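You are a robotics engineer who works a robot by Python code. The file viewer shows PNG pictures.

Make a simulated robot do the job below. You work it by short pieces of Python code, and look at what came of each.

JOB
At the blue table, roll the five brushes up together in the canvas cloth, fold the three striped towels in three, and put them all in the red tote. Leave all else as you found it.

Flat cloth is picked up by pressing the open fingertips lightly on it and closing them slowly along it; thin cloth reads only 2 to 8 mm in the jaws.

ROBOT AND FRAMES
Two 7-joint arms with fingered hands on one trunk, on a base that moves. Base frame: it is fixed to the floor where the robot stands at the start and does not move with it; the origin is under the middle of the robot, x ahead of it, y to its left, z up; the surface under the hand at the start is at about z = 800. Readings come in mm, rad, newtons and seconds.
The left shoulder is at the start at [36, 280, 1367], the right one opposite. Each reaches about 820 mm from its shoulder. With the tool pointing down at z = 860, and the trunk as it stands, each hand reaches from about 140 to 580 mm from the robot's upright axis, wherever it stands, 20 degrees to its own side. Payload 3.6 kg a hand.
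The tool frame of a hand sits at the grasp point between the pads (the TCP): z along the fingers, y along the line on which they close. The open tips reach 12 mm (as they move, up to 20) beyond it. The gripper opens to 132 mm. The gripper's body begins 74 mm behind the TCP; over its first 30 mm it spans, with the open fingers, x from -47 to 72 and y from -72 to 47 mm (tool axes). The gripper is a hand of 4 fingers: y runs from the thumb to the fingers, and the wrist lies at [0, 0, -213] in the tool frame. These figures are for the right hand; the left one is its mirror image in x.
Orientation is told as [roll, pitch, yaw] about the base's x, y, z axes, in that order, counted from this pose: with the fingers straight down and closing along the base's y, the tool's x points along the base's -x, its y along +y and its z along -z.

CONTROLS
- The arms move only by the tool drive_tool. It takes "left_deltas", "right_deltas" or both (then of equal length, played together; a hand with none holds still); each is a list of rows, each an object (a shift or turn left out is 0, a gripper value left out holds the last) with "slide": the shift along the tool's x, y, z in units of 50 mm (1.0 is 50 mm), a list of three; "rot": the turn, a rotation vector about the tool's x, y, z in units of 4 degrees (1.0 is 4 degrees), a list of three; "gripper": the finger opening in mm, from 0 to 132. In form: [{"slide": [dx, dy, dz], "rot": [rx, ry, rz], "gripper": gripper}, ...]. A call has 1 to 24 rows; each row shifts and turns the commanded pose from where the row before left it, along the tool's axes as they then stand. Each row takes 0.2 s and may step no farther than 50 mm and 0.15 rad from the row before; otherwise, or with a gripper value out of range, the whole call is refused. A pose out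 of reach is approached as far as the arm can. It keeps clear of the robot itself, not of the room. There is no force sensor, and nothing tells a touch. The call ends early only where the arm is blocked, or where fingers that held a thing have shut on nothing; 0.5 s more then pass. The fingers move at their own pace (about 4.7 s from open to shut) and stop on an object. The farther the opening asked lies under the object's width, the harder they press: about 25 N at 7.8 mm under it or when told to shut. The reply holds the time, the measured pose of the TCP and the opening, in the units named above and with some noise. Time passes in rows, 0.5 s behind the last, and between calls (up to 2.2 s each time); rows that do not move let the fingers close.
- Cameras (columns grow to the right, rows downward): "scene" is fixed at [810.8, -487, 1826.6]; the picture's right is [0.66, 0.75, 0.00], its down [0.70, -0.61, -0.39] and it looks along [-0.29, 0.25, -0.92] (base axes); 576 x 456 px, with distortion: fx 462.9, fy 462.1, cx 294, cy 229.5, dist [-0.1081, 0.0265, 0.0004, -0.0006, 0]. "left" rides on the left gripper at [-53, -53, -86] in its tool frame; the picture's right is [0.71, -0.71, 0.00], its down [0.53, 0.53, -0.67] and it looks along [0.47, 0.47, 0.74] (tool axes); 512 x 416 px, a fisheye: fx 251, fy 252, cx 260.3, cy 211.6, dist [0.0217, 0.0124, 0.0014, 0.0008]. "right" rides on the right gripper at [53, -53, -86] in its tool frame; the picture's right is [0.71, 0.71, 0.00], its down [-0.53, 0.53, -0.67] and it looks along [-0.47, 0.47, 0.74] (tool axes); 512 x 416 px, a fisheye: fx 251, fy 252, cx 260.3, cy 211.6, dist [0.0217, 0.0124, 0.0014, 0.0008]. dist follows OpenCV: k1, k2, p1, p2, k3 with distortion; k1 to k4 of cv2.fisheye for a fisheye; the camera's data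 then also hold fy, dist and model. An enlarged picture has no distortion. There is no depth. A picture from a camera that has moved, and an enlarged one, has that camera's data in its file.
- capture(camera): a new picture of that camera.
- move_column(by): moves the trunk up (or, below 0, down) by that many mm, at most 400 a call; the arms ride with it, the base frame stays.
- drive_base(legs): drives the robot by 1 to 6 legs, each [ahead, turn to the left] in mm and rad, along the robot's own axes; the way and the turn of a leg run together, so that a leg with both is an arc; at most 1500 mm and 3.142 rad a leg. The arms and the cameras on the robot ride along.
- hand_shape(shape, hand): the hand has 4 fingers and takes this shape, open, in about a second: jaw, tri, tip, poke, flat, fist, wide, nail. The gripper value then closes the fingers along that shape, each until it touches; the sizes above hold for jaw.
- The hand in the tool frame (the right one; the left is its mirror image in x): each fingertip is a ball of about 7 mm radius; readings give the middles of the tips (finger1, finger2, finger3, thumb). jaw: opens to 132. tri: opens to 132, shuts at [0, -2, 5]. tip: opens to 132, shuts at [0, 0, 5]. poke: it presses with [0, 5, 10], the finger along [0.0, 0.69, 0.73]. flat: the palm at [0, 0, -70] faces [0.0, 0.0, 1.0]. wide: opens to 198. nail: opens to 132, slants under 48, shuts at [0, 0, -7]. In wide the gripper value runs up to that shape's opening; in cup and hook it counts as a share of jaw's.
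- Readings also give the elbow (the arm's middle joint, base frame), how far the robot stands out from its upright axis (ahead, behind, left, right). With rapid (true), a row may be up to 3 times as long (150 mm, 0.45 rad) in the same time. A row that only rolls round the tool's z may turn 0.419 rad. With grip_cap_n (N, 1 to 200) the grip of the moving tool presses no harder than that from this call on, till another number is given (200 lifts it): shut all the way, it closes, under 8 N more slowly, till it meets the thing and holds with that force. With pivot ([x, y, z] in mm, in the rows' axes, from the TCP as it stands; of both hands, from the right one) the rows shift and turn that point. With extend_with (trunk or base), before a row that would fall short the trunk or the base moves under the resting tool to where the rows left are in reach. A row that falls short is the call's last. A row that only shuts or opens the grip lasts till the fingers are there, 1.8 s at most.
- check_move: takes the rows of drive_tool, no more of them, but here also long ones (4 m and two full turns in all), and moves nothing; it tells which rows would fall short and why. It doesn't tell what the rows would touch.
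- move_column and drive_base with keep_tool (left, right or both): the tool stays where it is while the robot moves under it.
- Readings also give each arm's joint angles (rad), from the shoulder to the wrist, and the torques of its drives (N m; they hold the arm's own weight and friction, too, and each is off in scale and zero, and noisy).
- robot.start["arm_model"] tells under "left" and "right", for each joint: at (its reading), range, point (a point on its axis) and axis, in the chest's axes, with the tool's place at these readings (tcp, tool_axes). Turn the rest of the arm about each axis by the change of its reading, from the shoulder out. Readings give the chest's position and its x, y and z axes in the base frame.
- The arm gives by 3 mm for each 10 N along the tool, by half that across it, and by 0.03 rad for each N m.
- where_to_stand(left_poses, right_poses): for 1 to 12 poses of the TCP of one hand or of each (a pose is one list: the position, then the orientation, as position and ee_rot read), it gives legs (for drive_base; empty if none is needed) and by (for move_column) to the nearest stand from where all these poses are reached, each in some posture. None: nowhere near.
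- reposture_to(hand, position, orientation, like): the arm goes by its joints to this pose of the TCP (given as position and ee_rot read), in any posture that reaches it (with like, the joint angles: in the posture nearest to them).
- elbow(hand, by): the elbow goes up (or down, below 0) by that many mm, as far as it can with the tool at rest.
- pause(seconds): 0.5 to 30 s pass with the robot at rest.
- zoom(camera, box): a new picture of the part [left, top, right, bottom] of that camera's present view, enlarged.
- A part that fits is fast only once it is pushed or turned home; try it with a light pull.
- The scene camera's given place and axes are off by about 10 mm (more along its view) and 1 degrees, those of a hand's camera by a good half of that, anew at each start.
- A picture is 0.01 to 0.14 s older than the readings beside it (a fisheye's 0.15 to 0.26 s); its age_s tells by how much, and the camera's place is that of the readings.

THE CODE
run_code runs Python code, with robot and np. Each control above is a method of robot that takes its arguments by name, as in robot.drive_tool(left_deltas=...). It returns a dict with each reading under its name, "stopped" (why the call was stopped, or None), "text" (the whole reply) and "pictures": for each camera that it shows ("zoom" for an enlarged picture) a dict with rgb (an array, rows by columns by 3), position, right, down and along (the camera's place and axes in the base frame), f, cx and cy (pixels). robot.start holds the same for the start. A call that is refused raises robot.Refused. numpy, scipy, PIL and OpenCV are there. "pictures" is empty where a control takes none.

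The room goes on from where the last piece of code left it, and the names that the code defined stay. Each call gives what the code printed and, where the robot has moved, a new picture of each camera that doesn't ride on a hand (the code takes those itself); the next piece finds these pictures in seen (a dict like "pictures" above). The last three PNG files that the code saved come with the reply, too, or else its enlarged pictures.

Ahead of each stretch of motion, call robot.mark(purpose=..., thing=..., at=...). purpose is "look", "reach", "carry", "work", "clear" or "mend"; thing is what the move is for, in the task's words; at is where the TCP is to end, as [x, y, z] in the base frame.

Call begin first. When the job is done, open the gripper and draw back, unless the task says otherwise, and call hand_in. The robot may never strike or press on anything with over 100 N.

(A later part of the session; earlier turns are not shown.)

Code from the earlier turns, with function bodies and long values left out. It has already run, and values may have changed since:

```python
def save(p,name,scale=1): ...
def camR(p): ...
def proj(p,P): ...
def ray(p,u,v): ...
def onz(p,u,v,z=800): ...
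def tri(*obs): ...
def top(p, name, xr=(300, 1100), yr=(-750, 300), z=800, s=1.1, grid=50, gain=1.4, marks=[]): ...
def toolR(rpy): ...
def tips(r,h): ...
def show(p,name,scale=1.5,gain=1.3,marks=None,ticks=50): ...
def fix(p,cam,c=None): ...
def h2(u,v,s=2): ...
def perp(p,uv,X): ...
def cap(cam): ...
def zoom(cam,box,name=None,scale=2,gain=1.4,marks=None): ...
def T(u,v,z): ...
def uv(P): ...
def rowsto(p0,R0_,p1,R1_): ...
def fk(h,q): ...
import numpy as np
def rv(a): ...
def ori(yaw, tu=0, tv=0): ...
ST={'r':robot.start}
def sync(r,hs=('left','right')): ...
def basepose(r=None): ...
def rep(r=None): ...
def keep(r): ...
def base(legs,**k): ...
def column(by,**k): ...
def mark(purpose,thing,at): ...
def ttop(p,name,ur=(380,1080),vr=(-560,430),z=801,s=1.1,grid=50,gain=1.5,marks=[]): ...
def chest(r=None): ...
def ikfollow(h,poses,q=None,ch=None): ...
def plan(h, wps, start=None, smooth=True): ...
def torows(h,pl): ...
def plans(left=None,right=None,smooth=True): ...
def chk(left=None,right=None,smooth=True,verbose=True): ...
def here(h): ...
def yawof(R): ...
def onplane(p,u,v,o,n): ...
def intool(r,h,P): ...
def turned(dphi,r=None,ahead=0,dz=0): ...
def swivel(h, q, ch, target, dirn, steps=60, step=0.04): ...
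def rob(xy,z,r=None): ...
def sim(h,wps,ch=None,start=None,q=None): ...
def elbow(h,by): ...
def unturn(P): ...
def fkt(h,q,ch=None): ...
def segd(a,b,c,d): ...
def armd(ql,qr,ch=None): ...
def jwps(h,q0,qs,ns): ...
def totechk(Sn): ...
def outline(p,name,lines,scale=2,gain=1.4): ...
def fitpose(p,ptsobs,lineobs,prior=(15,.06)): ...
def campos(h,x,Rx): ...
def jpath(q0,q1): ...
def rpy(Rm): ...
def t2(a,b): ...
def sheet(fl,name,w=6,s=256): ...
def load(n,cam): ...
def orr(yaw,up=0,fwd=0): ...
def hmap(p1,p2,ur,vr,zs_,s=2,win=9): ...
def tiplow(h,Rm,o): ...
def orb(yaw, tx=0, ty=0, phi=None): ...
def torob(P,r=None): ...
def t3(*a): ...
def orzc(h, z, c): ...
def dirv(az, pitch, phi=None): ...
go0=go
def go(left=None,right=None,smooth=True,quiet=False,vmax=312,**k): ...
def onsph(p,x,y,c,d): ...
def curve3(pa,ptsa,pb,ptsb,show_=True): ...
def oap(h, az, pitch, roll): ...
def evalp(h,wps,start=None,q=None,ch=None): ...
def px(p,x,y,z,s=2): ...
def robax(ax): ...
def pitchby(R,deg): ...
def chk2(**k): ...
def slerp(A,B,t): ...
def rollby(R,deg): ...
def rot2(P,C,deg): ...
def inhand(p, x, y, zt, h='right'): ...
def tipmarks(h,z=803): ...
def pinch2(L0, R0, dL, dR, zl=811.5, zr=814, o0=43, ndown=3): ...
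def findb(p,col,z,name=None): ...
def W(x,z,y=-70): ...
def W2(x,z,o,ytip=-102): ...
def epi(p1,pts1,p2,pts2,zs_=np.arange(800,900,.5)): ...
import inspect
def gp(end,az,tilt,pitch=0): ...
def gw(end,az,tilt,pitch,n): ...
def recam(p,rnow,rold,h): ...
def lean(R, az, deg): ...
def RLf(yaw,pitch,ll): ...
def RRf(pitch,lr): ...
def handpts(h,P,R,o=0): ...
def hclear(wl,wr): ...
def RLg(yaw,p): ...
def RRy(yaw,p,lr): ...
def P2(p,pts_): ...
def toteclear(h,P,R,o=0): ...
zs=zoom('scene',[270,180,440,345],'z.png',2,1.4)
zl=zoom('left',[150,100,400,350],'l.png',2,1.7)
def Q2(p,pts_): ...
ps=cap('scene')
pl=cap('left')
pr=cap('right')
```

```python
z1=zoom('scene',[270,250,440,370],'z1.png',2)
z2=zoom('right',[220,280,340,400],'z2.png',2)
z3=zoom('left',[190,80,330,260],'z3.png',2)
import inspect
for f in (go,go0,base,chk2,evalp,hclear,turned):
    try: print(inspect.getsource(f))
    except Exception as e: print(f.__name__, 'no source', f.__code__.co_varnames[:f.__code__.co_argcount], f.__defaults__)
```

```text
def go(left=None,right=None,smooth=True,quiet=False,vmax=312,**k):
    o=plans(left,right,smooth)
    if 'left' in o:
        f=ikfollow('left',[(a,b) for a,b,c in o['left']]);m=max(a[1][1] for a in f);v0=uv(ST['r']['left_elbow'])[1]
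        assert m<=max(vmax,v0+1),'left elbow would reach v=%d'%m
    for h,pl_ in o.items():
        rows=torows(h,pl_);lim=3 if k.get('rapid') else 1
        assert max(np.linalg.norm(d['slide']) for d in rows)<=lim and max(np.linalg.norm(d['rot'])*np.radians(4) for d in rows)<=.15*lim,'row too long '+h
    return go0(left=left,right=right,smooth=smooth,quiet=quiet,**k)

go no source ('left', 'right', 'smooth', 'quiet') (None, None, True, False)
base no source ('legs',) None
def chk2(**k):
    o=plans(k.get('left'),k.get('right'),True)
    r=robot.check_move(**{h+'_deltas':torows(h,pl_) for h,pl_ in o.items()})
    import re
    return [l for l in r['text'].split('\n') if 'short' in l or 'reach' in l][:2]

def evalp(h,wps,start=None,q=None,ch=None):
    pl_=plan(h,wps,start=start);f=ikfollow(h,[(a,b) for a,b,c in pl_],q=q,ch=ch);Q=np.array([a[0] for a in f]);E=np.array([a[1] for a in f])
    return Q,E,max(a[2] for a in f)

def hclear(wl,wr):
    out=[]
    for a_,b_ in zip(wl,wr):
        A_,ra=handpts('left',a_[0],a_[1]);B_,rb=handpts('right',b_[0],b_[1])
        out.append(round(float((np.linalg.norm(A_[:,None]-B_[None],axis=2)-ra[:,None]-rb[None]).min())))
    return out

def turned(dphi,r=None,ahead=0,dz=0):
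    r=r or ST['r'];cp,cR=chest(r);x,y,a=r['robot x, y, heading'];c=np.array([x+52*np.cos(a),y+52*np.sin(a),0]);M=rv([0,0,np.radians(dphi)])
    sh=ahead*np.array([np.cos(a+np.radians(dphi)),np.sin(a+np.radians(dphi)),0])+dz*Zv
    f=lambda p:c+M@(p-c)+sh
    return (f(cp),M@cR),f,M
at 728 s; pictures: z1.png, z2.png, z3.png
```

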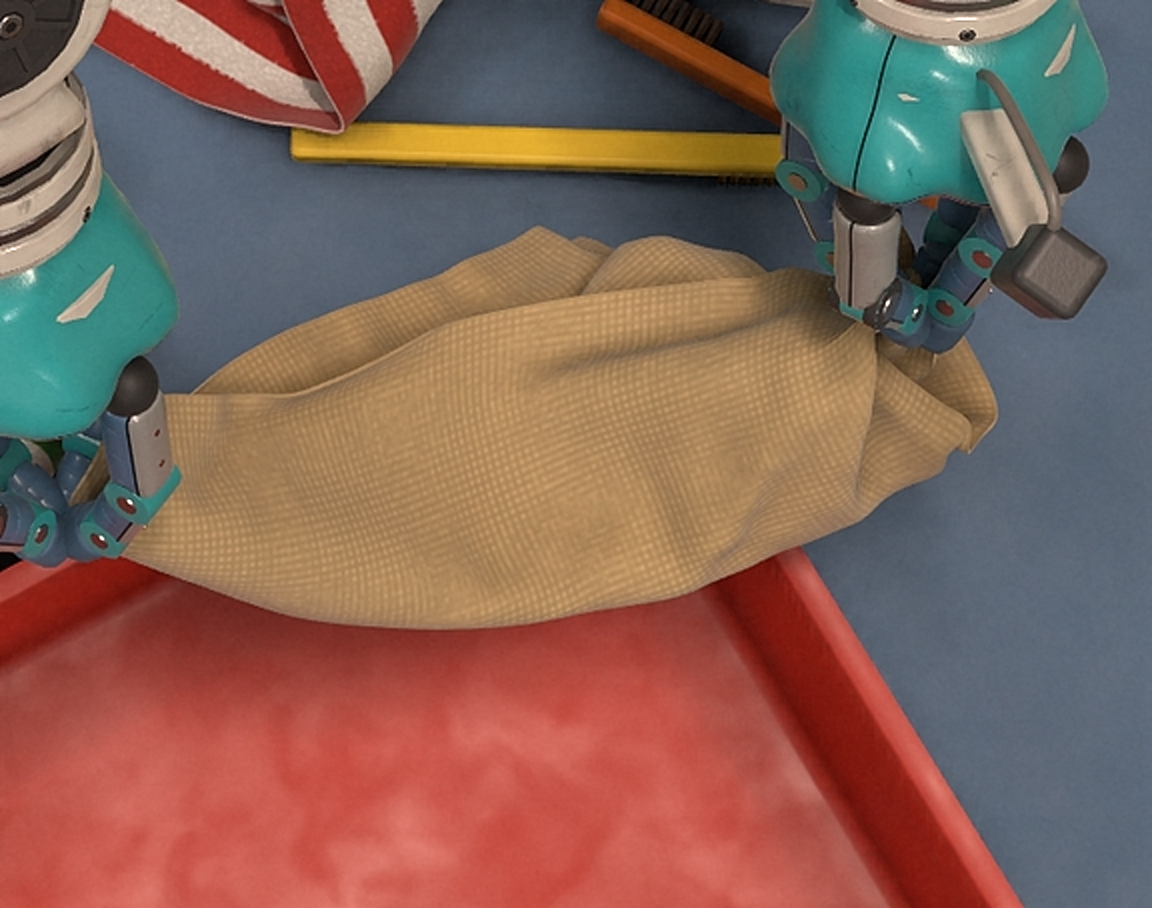

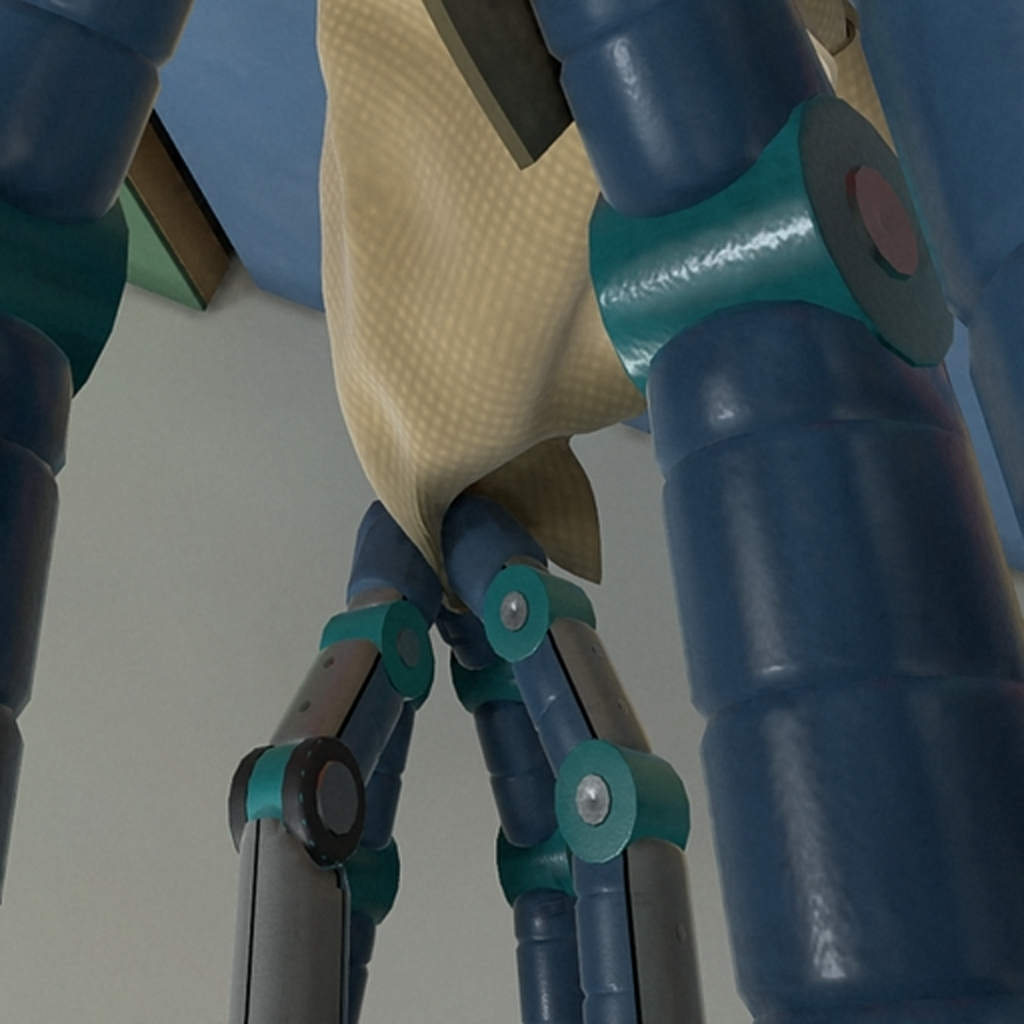

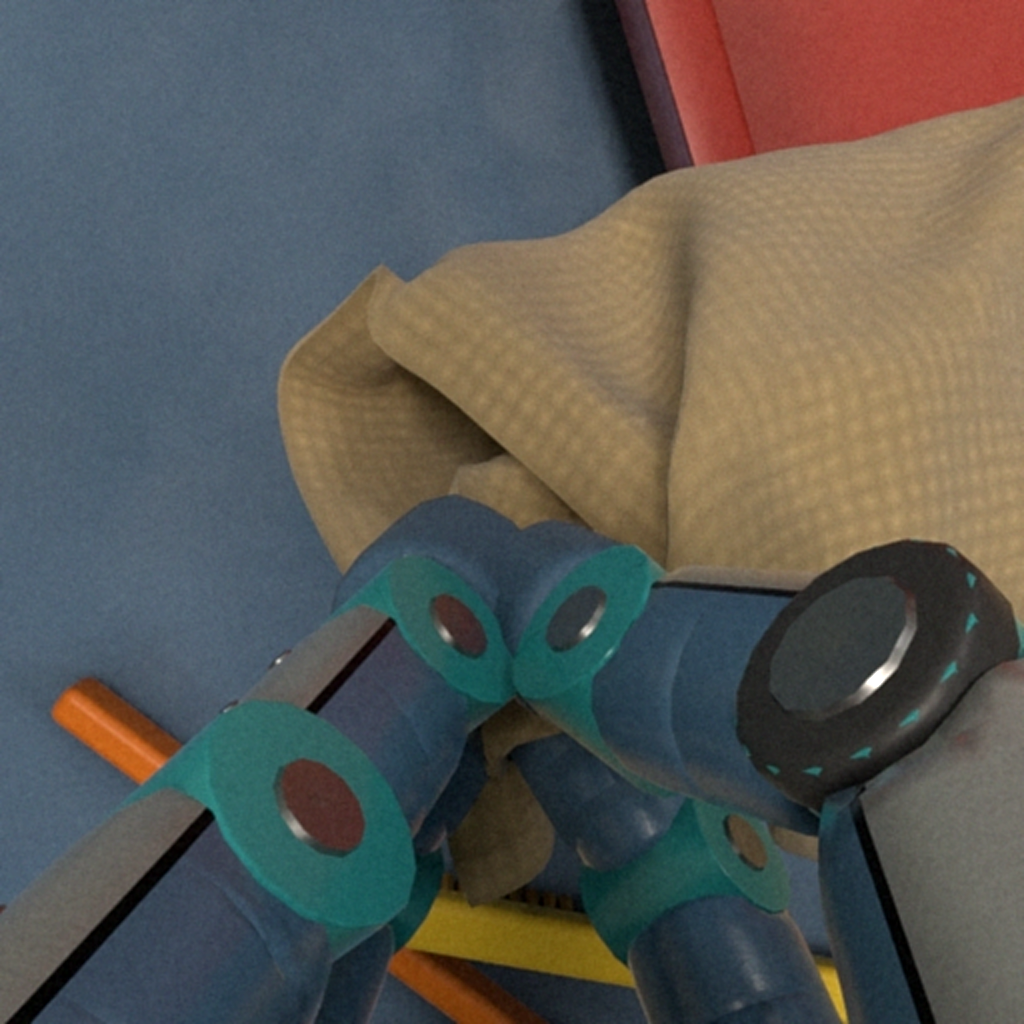

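```python
print('towel outline',Q2(ps,[(640,522,830),(690,480,825),(718,440,815),(718,420,815),(680,392,820),(600,393,830)]))
for zL,pit in ((1080,-45),(1100,-50),(1120,-55)):
    wl=[(rob((450,122),zL),pitchby(orb(398),pit),6)]
    wr=[(rob((450,-130),zL+10),pitchby(orb(42),pit),6)]
    for h,w in (('left',wl),('right',wr)):
        Q,E,e=evalp(h,w);print(zL,h,np.round(Q[-1],2),np.round(E[-1]),round(e,1),np.round(torob(T(*E[-1]))))
    print(chk2(left=wl,right=wr))
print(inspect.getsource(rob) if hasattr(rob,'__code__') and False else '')
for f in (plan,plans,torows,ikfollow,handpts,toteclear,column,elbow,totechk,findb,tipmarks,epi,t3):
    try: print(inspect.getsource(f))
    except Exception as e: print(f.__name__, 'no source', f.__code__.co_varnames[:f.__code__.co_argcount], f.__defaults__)
```

```text
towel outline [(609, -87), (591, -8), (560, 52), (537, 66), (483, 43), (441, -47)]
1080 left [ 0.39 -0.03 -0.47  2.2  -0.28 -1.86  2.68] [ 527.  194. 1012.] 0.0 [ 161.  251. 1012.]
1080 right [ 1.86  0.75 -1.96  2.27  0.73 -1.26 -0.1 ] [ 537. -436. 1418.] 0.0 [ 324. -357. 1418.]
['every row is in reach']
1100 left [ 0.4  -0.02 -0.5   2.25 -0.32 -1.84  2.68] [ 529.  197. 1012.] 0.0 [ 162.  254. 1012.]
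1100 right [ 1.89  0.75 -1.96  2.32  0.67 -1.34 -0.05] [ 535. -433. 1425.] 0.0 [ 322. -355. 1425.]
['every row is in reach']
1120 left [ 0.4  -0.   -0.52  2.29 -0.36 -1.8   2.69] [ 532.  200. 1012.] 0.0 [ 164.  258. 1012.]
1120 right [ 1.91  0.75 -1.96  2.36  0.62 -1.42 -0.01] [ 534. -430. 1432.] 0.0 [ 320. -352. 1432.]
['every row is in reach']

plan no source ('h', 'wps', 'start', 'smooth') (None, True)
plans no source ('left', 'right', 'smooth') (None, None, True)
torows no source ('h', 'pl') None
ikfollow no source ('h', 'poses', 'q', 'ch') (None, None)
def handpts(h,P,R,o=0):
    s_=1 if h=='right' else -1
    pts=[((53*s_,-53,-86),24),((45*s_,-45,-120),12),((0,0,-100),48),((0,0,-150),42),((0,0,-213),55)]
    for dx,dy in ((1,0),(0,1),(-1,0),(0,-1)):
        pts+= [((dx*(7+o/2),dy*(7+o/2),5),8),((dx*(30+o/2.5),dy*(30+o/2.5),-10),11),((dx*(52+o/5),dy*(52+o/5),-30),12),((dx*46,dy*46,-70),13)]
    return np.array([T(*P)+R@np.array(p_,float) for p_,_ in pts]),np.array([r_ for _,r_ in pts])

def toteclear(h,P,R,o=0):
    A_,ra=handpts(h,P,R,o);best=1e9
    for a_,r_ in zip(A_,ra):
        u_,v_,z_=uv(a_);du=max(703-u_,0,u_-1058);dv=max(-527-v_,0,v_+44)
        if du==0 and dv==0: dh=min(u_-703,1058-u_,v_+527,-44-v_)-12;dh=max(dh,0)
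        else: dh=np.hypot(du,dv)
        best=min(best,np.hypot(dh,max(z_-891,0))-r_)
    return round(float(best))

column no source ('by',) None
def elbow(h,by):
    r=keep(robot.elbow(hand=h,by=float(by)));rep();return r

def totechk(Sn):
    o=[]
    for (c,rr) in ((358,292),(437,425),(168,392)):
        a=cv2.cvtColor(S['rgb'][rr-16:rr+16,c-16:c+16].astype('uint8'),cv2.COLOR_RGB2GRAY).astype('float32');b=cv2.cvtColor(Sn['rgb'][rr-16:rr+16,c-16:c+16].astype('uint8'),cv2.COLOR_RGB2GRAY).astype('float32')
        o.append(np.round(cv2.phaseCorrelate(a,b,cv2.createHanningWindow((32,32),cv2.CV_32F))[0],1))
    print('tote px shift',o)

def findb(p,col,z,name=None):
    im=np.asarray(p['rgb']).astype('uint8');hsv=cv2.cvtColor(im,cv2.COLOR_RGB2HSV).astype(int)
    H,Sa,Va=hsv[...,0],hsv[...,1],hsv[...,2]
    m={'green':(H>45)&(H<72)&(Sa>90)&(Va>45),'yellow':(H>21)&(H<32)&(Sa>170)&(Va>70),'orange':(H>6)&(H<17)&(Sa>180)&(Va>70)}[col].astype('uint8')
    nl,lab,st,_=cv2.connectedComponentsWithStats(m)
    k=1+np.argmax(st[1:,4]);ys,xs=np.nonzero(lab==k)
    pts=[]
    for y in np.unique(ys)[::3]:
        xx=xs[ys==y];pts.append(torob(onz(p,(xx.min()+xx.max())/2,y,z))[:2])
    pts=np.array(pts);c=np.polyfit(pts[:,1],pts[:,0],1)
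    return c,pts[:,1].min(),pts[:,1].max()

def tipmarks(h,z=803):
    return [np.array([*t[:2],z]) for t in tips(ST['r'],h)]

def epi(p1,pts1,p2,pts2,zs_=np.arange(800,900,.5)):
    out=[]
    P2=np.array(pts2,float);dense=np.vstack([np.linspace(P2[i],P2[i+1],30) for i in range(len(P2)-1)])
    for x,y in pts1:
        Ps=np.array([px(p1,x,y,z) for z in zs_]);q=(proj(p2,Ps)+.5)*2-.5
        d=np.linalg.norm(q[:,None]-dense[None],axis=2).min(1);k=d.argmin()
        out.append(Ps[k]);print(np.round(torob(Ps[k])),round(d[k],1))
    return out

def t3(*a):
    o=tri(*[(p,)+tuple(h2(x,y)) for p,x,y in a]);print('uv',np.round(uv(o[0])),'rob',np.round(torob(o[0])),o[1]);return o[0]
at 731 s; pictures: scene
```

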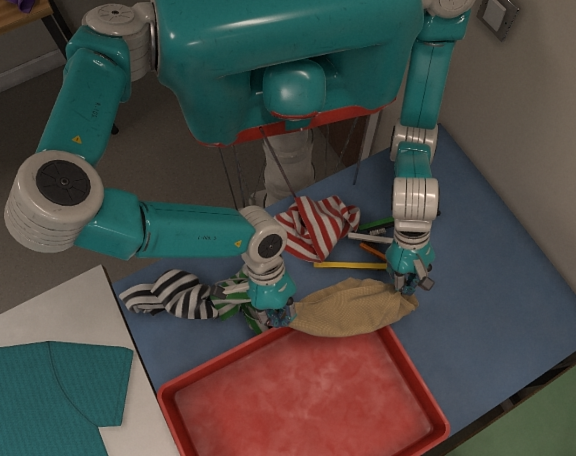

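```python
mark('mend','canvas cloth',rob((450,0),1105))
wl=[(rob((450,122),1100),pitchby(orb(398),-50),6)]
wr=[(rob((450,-130),1110),pitchby(orb(42),-50),6)]
go(left=wl,right=wr,grip_cap_n=12)
ps=cap('scene');pl=cap('left');show(ps,'s.png',2);show(pl,'l.png',2)
```

```text
t 732.9 stopped None base [310.2  -9.6 -14.2] chest [ 311.   -9. 1290.] out [470.0, 260.0, 350.0, 430.0]
  left [ 777.2   -1.6 1099.8] err [ 0.9  0.1 -0.2] 0.005 open 0.0 elbow [ 511.  177. 1009.] q [ 0.36 -0.1  -0.46  2.25 -0.38 -1.81  2.58]
  right [ 715.3 -246.  1110.1] err [0.8 0.  0.1] 0.007 open 0.0 elbow [ 535. -436. 1424.] q [ 1.88  0.76 -1.94  2.32  0.68 -1.35 -0.07]
at 733 s; pictures: scene, s.png, l.png
```

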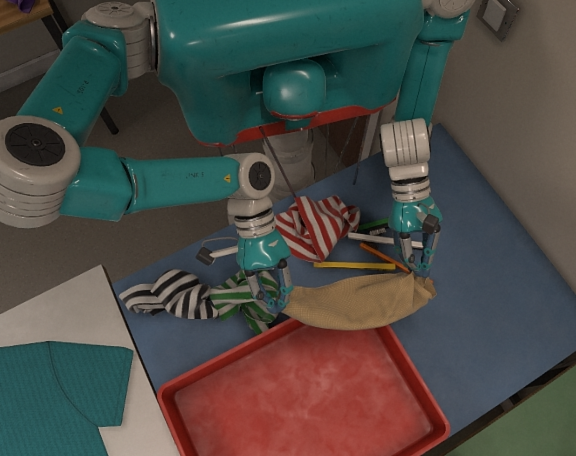

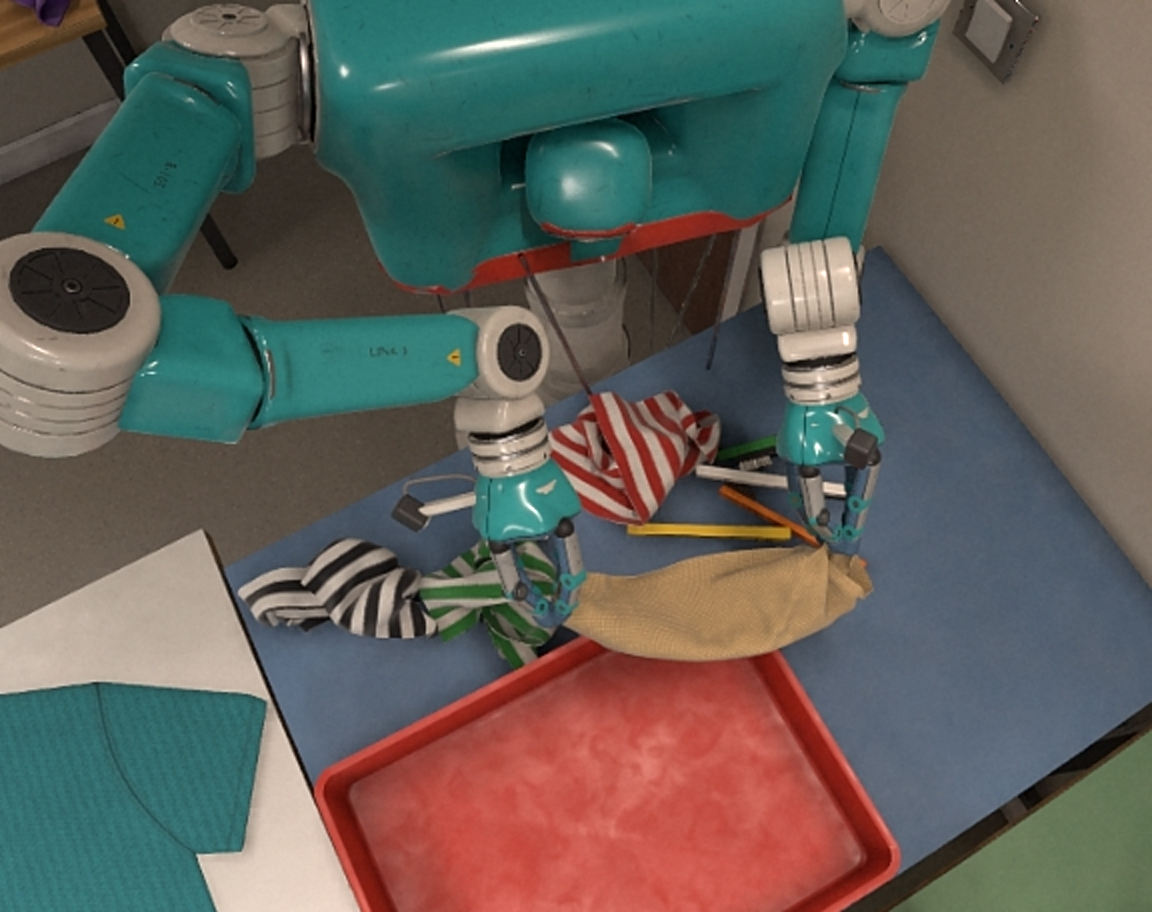

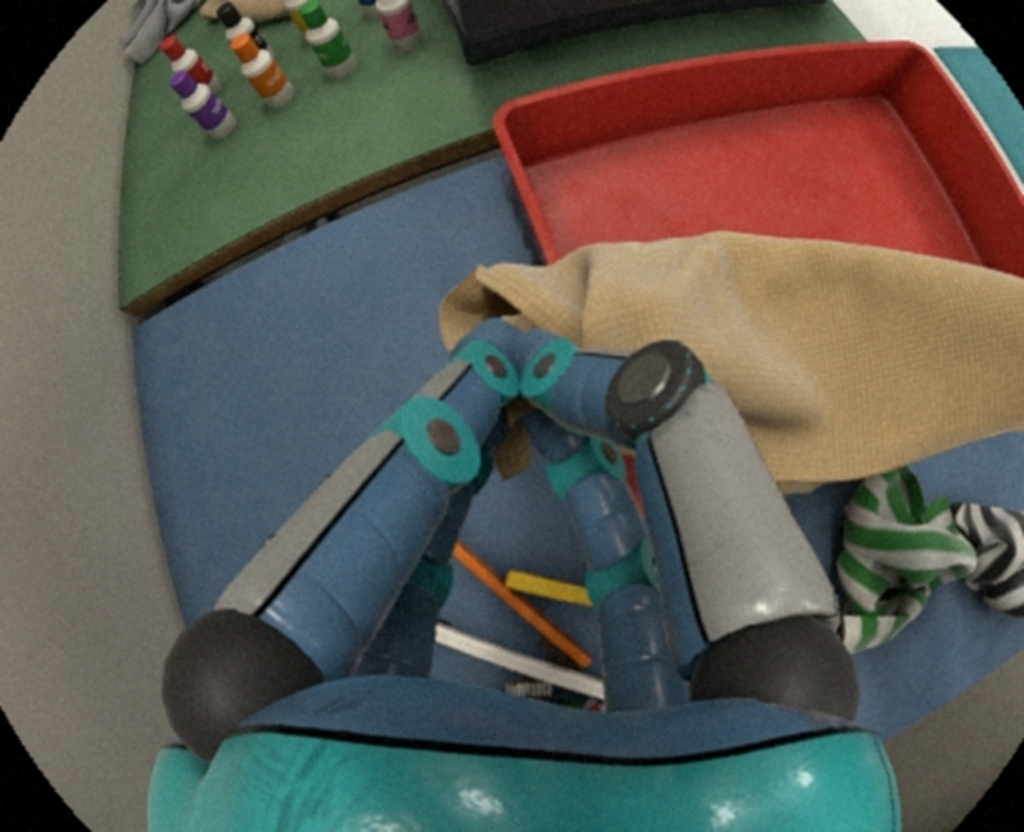

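```python
base([[0,35]])
ps=cap('scene');pl=cap('left');pr=cap('right');show(ps,'s.png',2);show(pl,'l.png',2);totechk(ps)
z1=zoom('scene',[330,160,500,310],'z1.png',2)
```

```text
t 737.0 stopped None base [312.2 -30.1  21.5] chest [ 318.  -33. 1289.] out [470.0, 260.0, 340.0, 430.0]
  left [ 694.1  241.4 1099.9] err [0. 0. 0.] 0.000 open 0.0 elbow [ 376.  251. 1010.] q [ 0.38 -0.05 -0.48  2.26 -0.34 -1.83  2.64]
  right [ 784.5    5.7 1109.6] err [0. 0. 0.] 0.000 open 0.0 elbow [ 746. -254. 1423.] q [ 1.88  0.76 -1.94  2.32  0.68 -1.35 -0.07]
tote px shift [array([1.3, 2.6]), array([2. , 2.2]), array([0.6, 0.3])]
at 739 s; pictures: scene, s.png, l.png, z1.png
```

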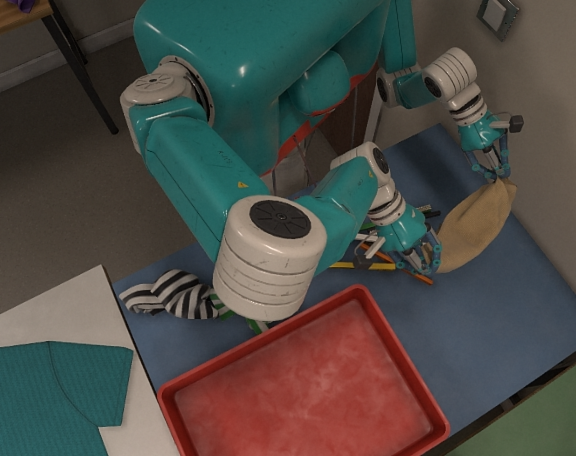

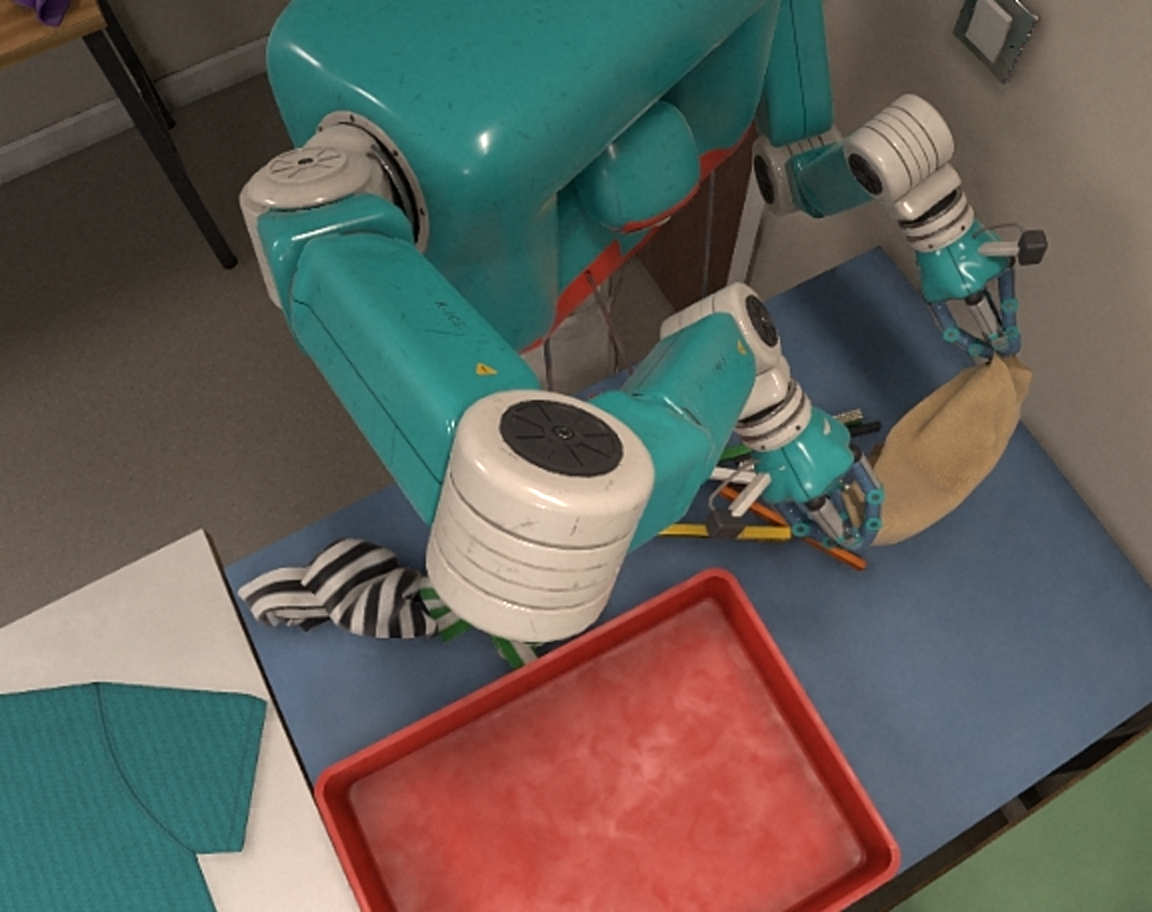

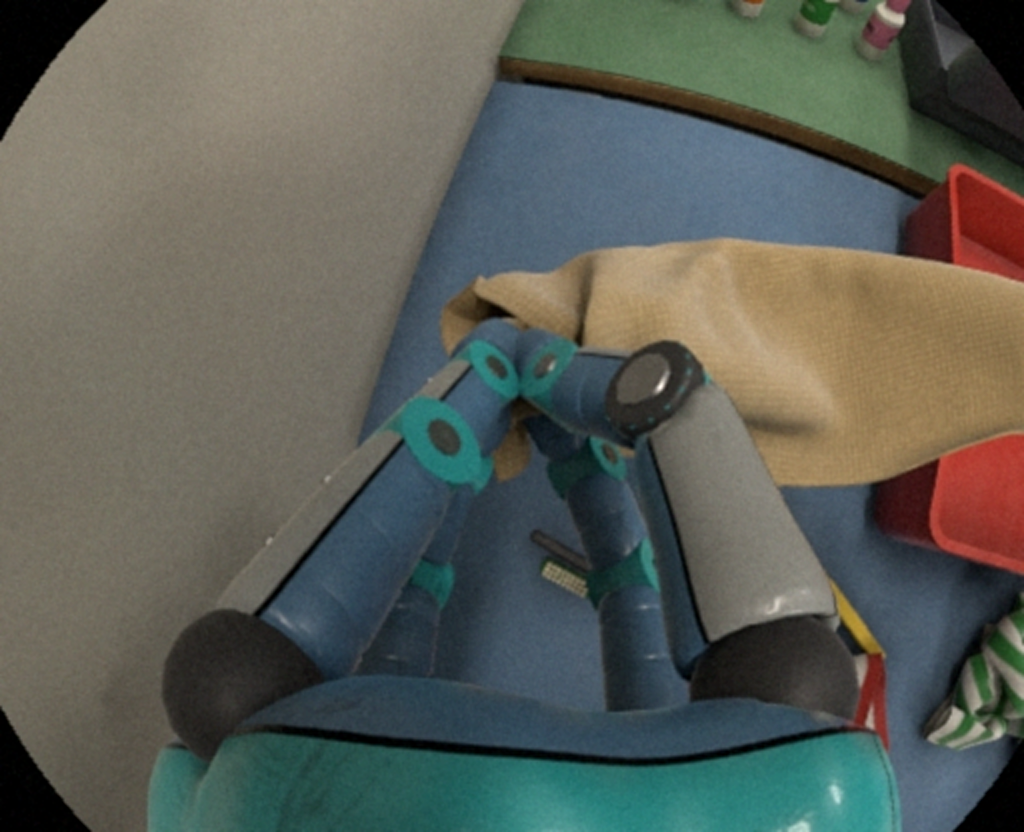

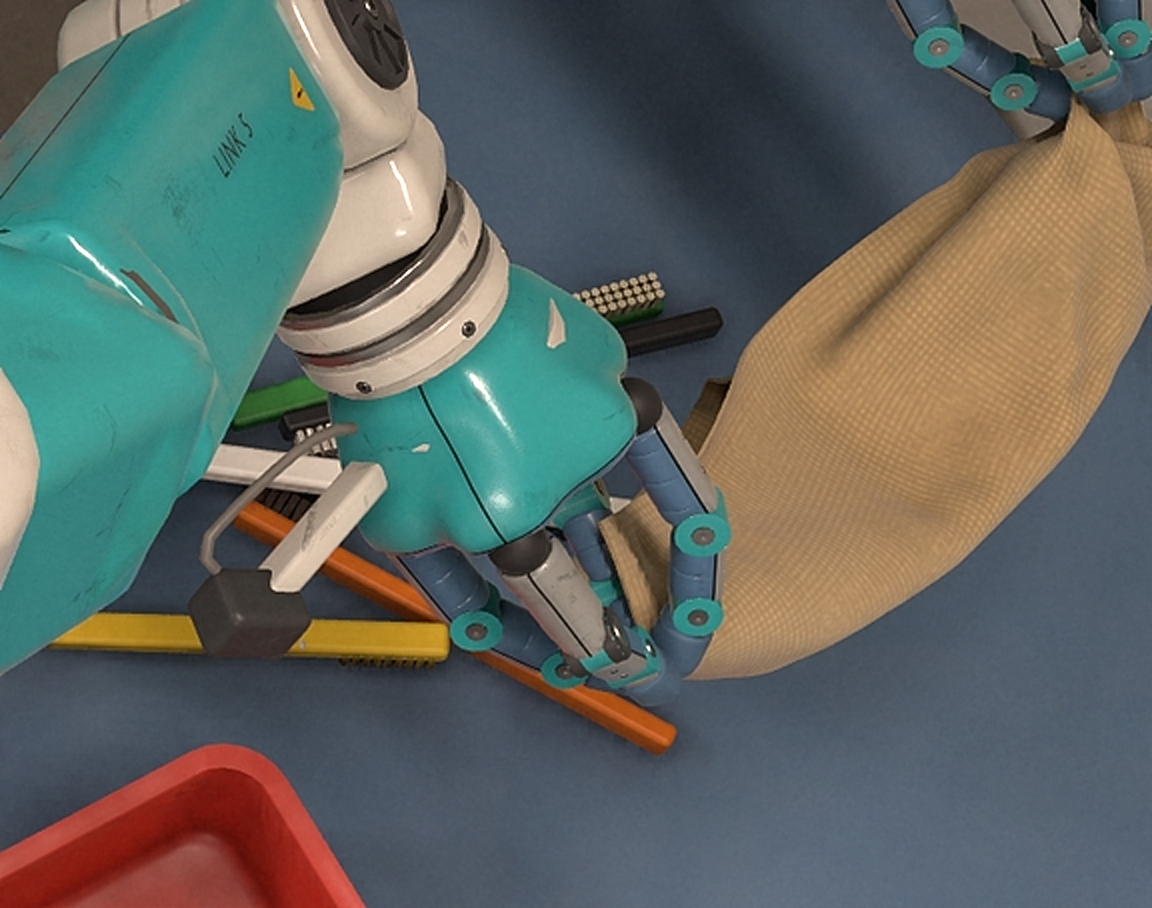

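```python
mark('mend','canvas cloth',rob((520,-20),1215))
RLp=pitchby(orb(398),-50);RRp=pitchby(orb(42),-60)
wl=[(rob((447,122),1103),RLp,4,30),(rob((395,130),1120),pitchby(orb(398),-62),5,50)]
wr=[(rob((475,-85),1150),pitchby(orb(42),-54),4),(rob((520,-20),1215),RRp,5)]
for h,w in (('left',wl),('right',wr)):
    Q,E,e=evalp(h,w);print(h,np.round(Q[-1],2),np.round(E[-1]),round(e,1))
print(chk2(left=wl,right=wr),hclear(wl,wr))
```

```text
left [ 0.2   0.06 -0.69  2.51 -0.54 -1.74  2.7 ] [314. 264. 988.] 0.0
right [ 2.05  0.51 -1.77  1.92  0.87 -1.35 -0.24] [ 710. -168. 1459.] 0.0
['every row is in reach'] [101, 89]
at 739 s; pictures: scene
```

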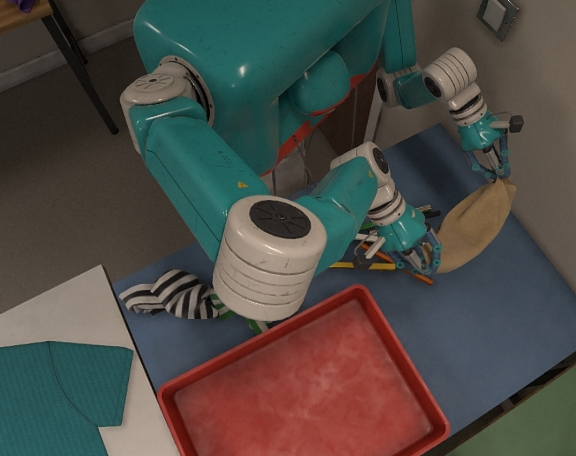

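```python
wl=[(rob((447,122),1100),RLp,4,30),(rob((415,135),1050),pitchby(orb(398),-62),5,50)]
Q,E,e=evalp('left',wl);print(np.round(Q[-1],2),np.round(E[-1]),round(e,1))
go(left=wl,right=wr)
ps=cap('scene');pl=cap('left');pr=cap('right');show(ps,'s.png',2);show(pl,'l.png',2);show(pr,'r.png',2)
```

```text
[ 0.05  0.14 -0.68  2.36 -0.52 -1.43  2.82] [261. 276. 981.] 0.0
t 742.5 stopped None base [312.2 -30.   21.3] chest [ 317.  -33. 1290.] out [540.0, 260.0, 340.0, 350.0]
  left [ 649.   247.2 1050. ] err [-0.1 -0.1  0. ] 0.004 open 49.1 elbow [244. 211. 979.] q [-0.07 -0.04 -0.59  2.35 -0.56 -1.32  2.62]
  right [ 802.6  141.1 1215.4] err [-0.9 -0.4  0.4] 0.005 open 0.0 elbow [ 710. -169. 1459.] q [ 2.04  0.51 -1.76  1.92  0.88 -1.36 -0.24]
at 743 s; pictures: scene, s.png, l.png, r.png
```

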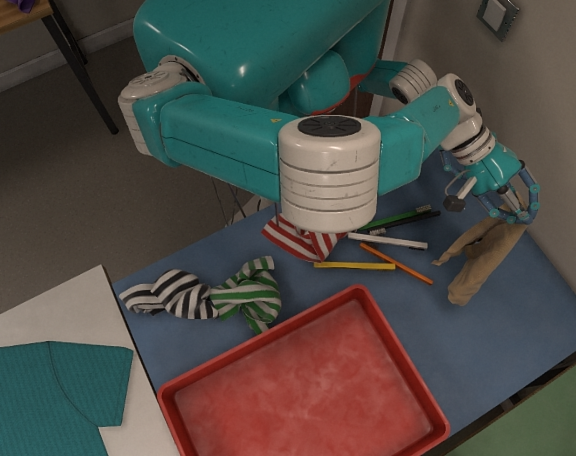

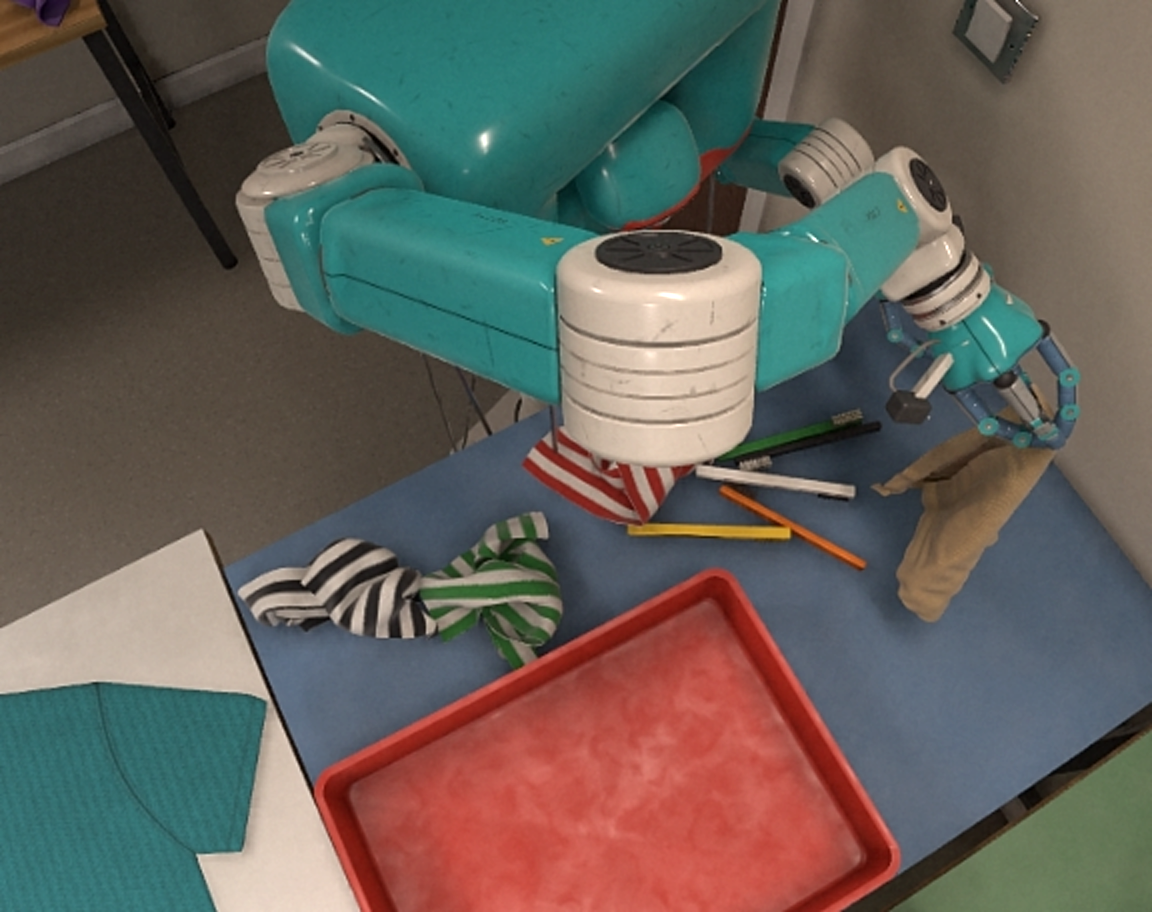

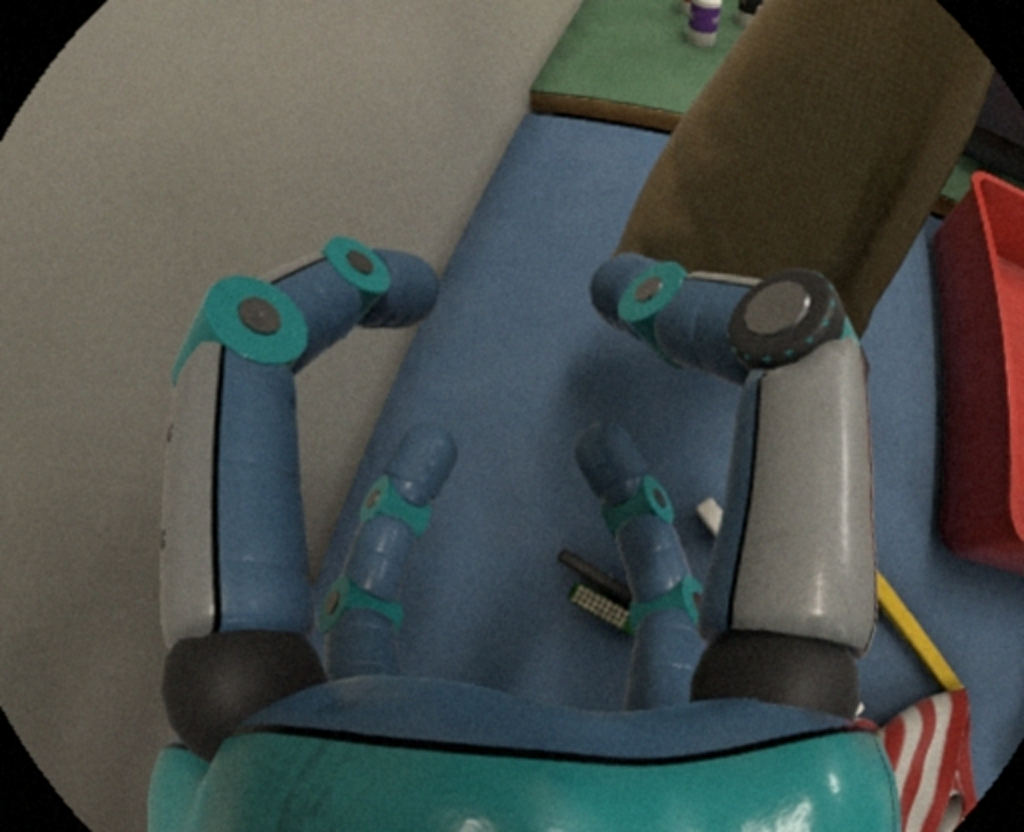

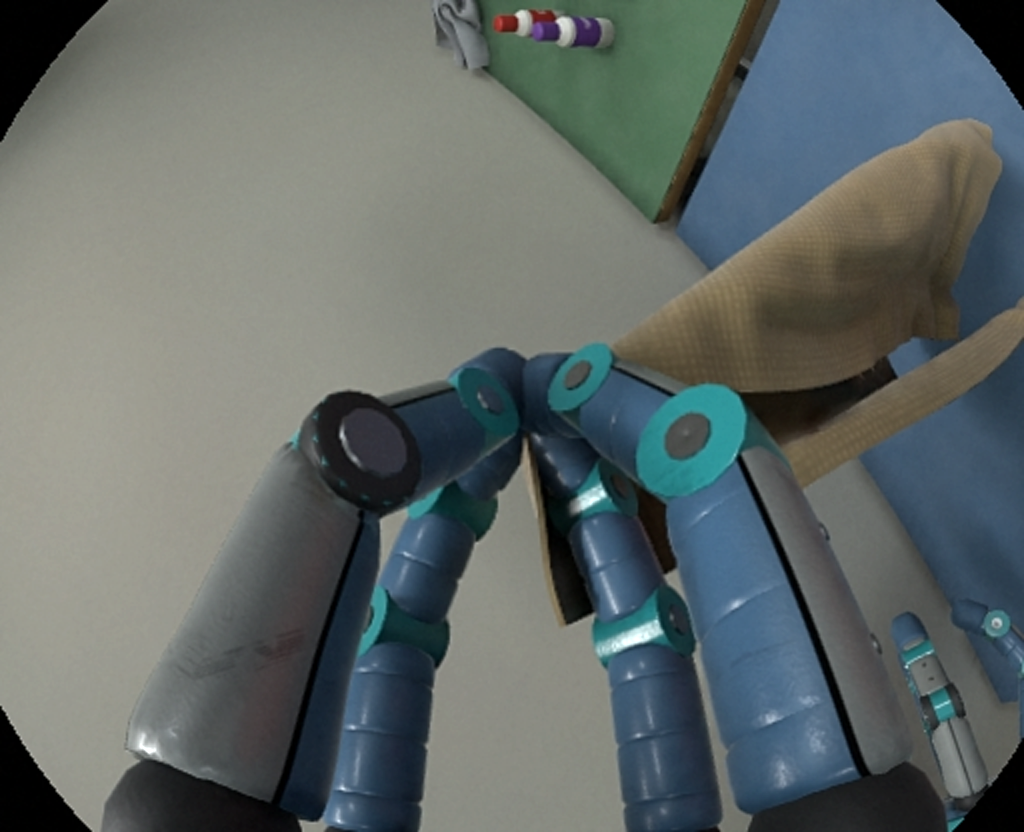

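```python
zs1=zoom('scene',[420,200,540,320],'z1.png',2)
zb=zoom('scene',[305,180,455,300],'z2.png',2)
zr=zoom('right',[380,40,512,220],'z3.png',2)
```

```text
at 747 s; pictures: z1.png, z2.png, z3.png
```

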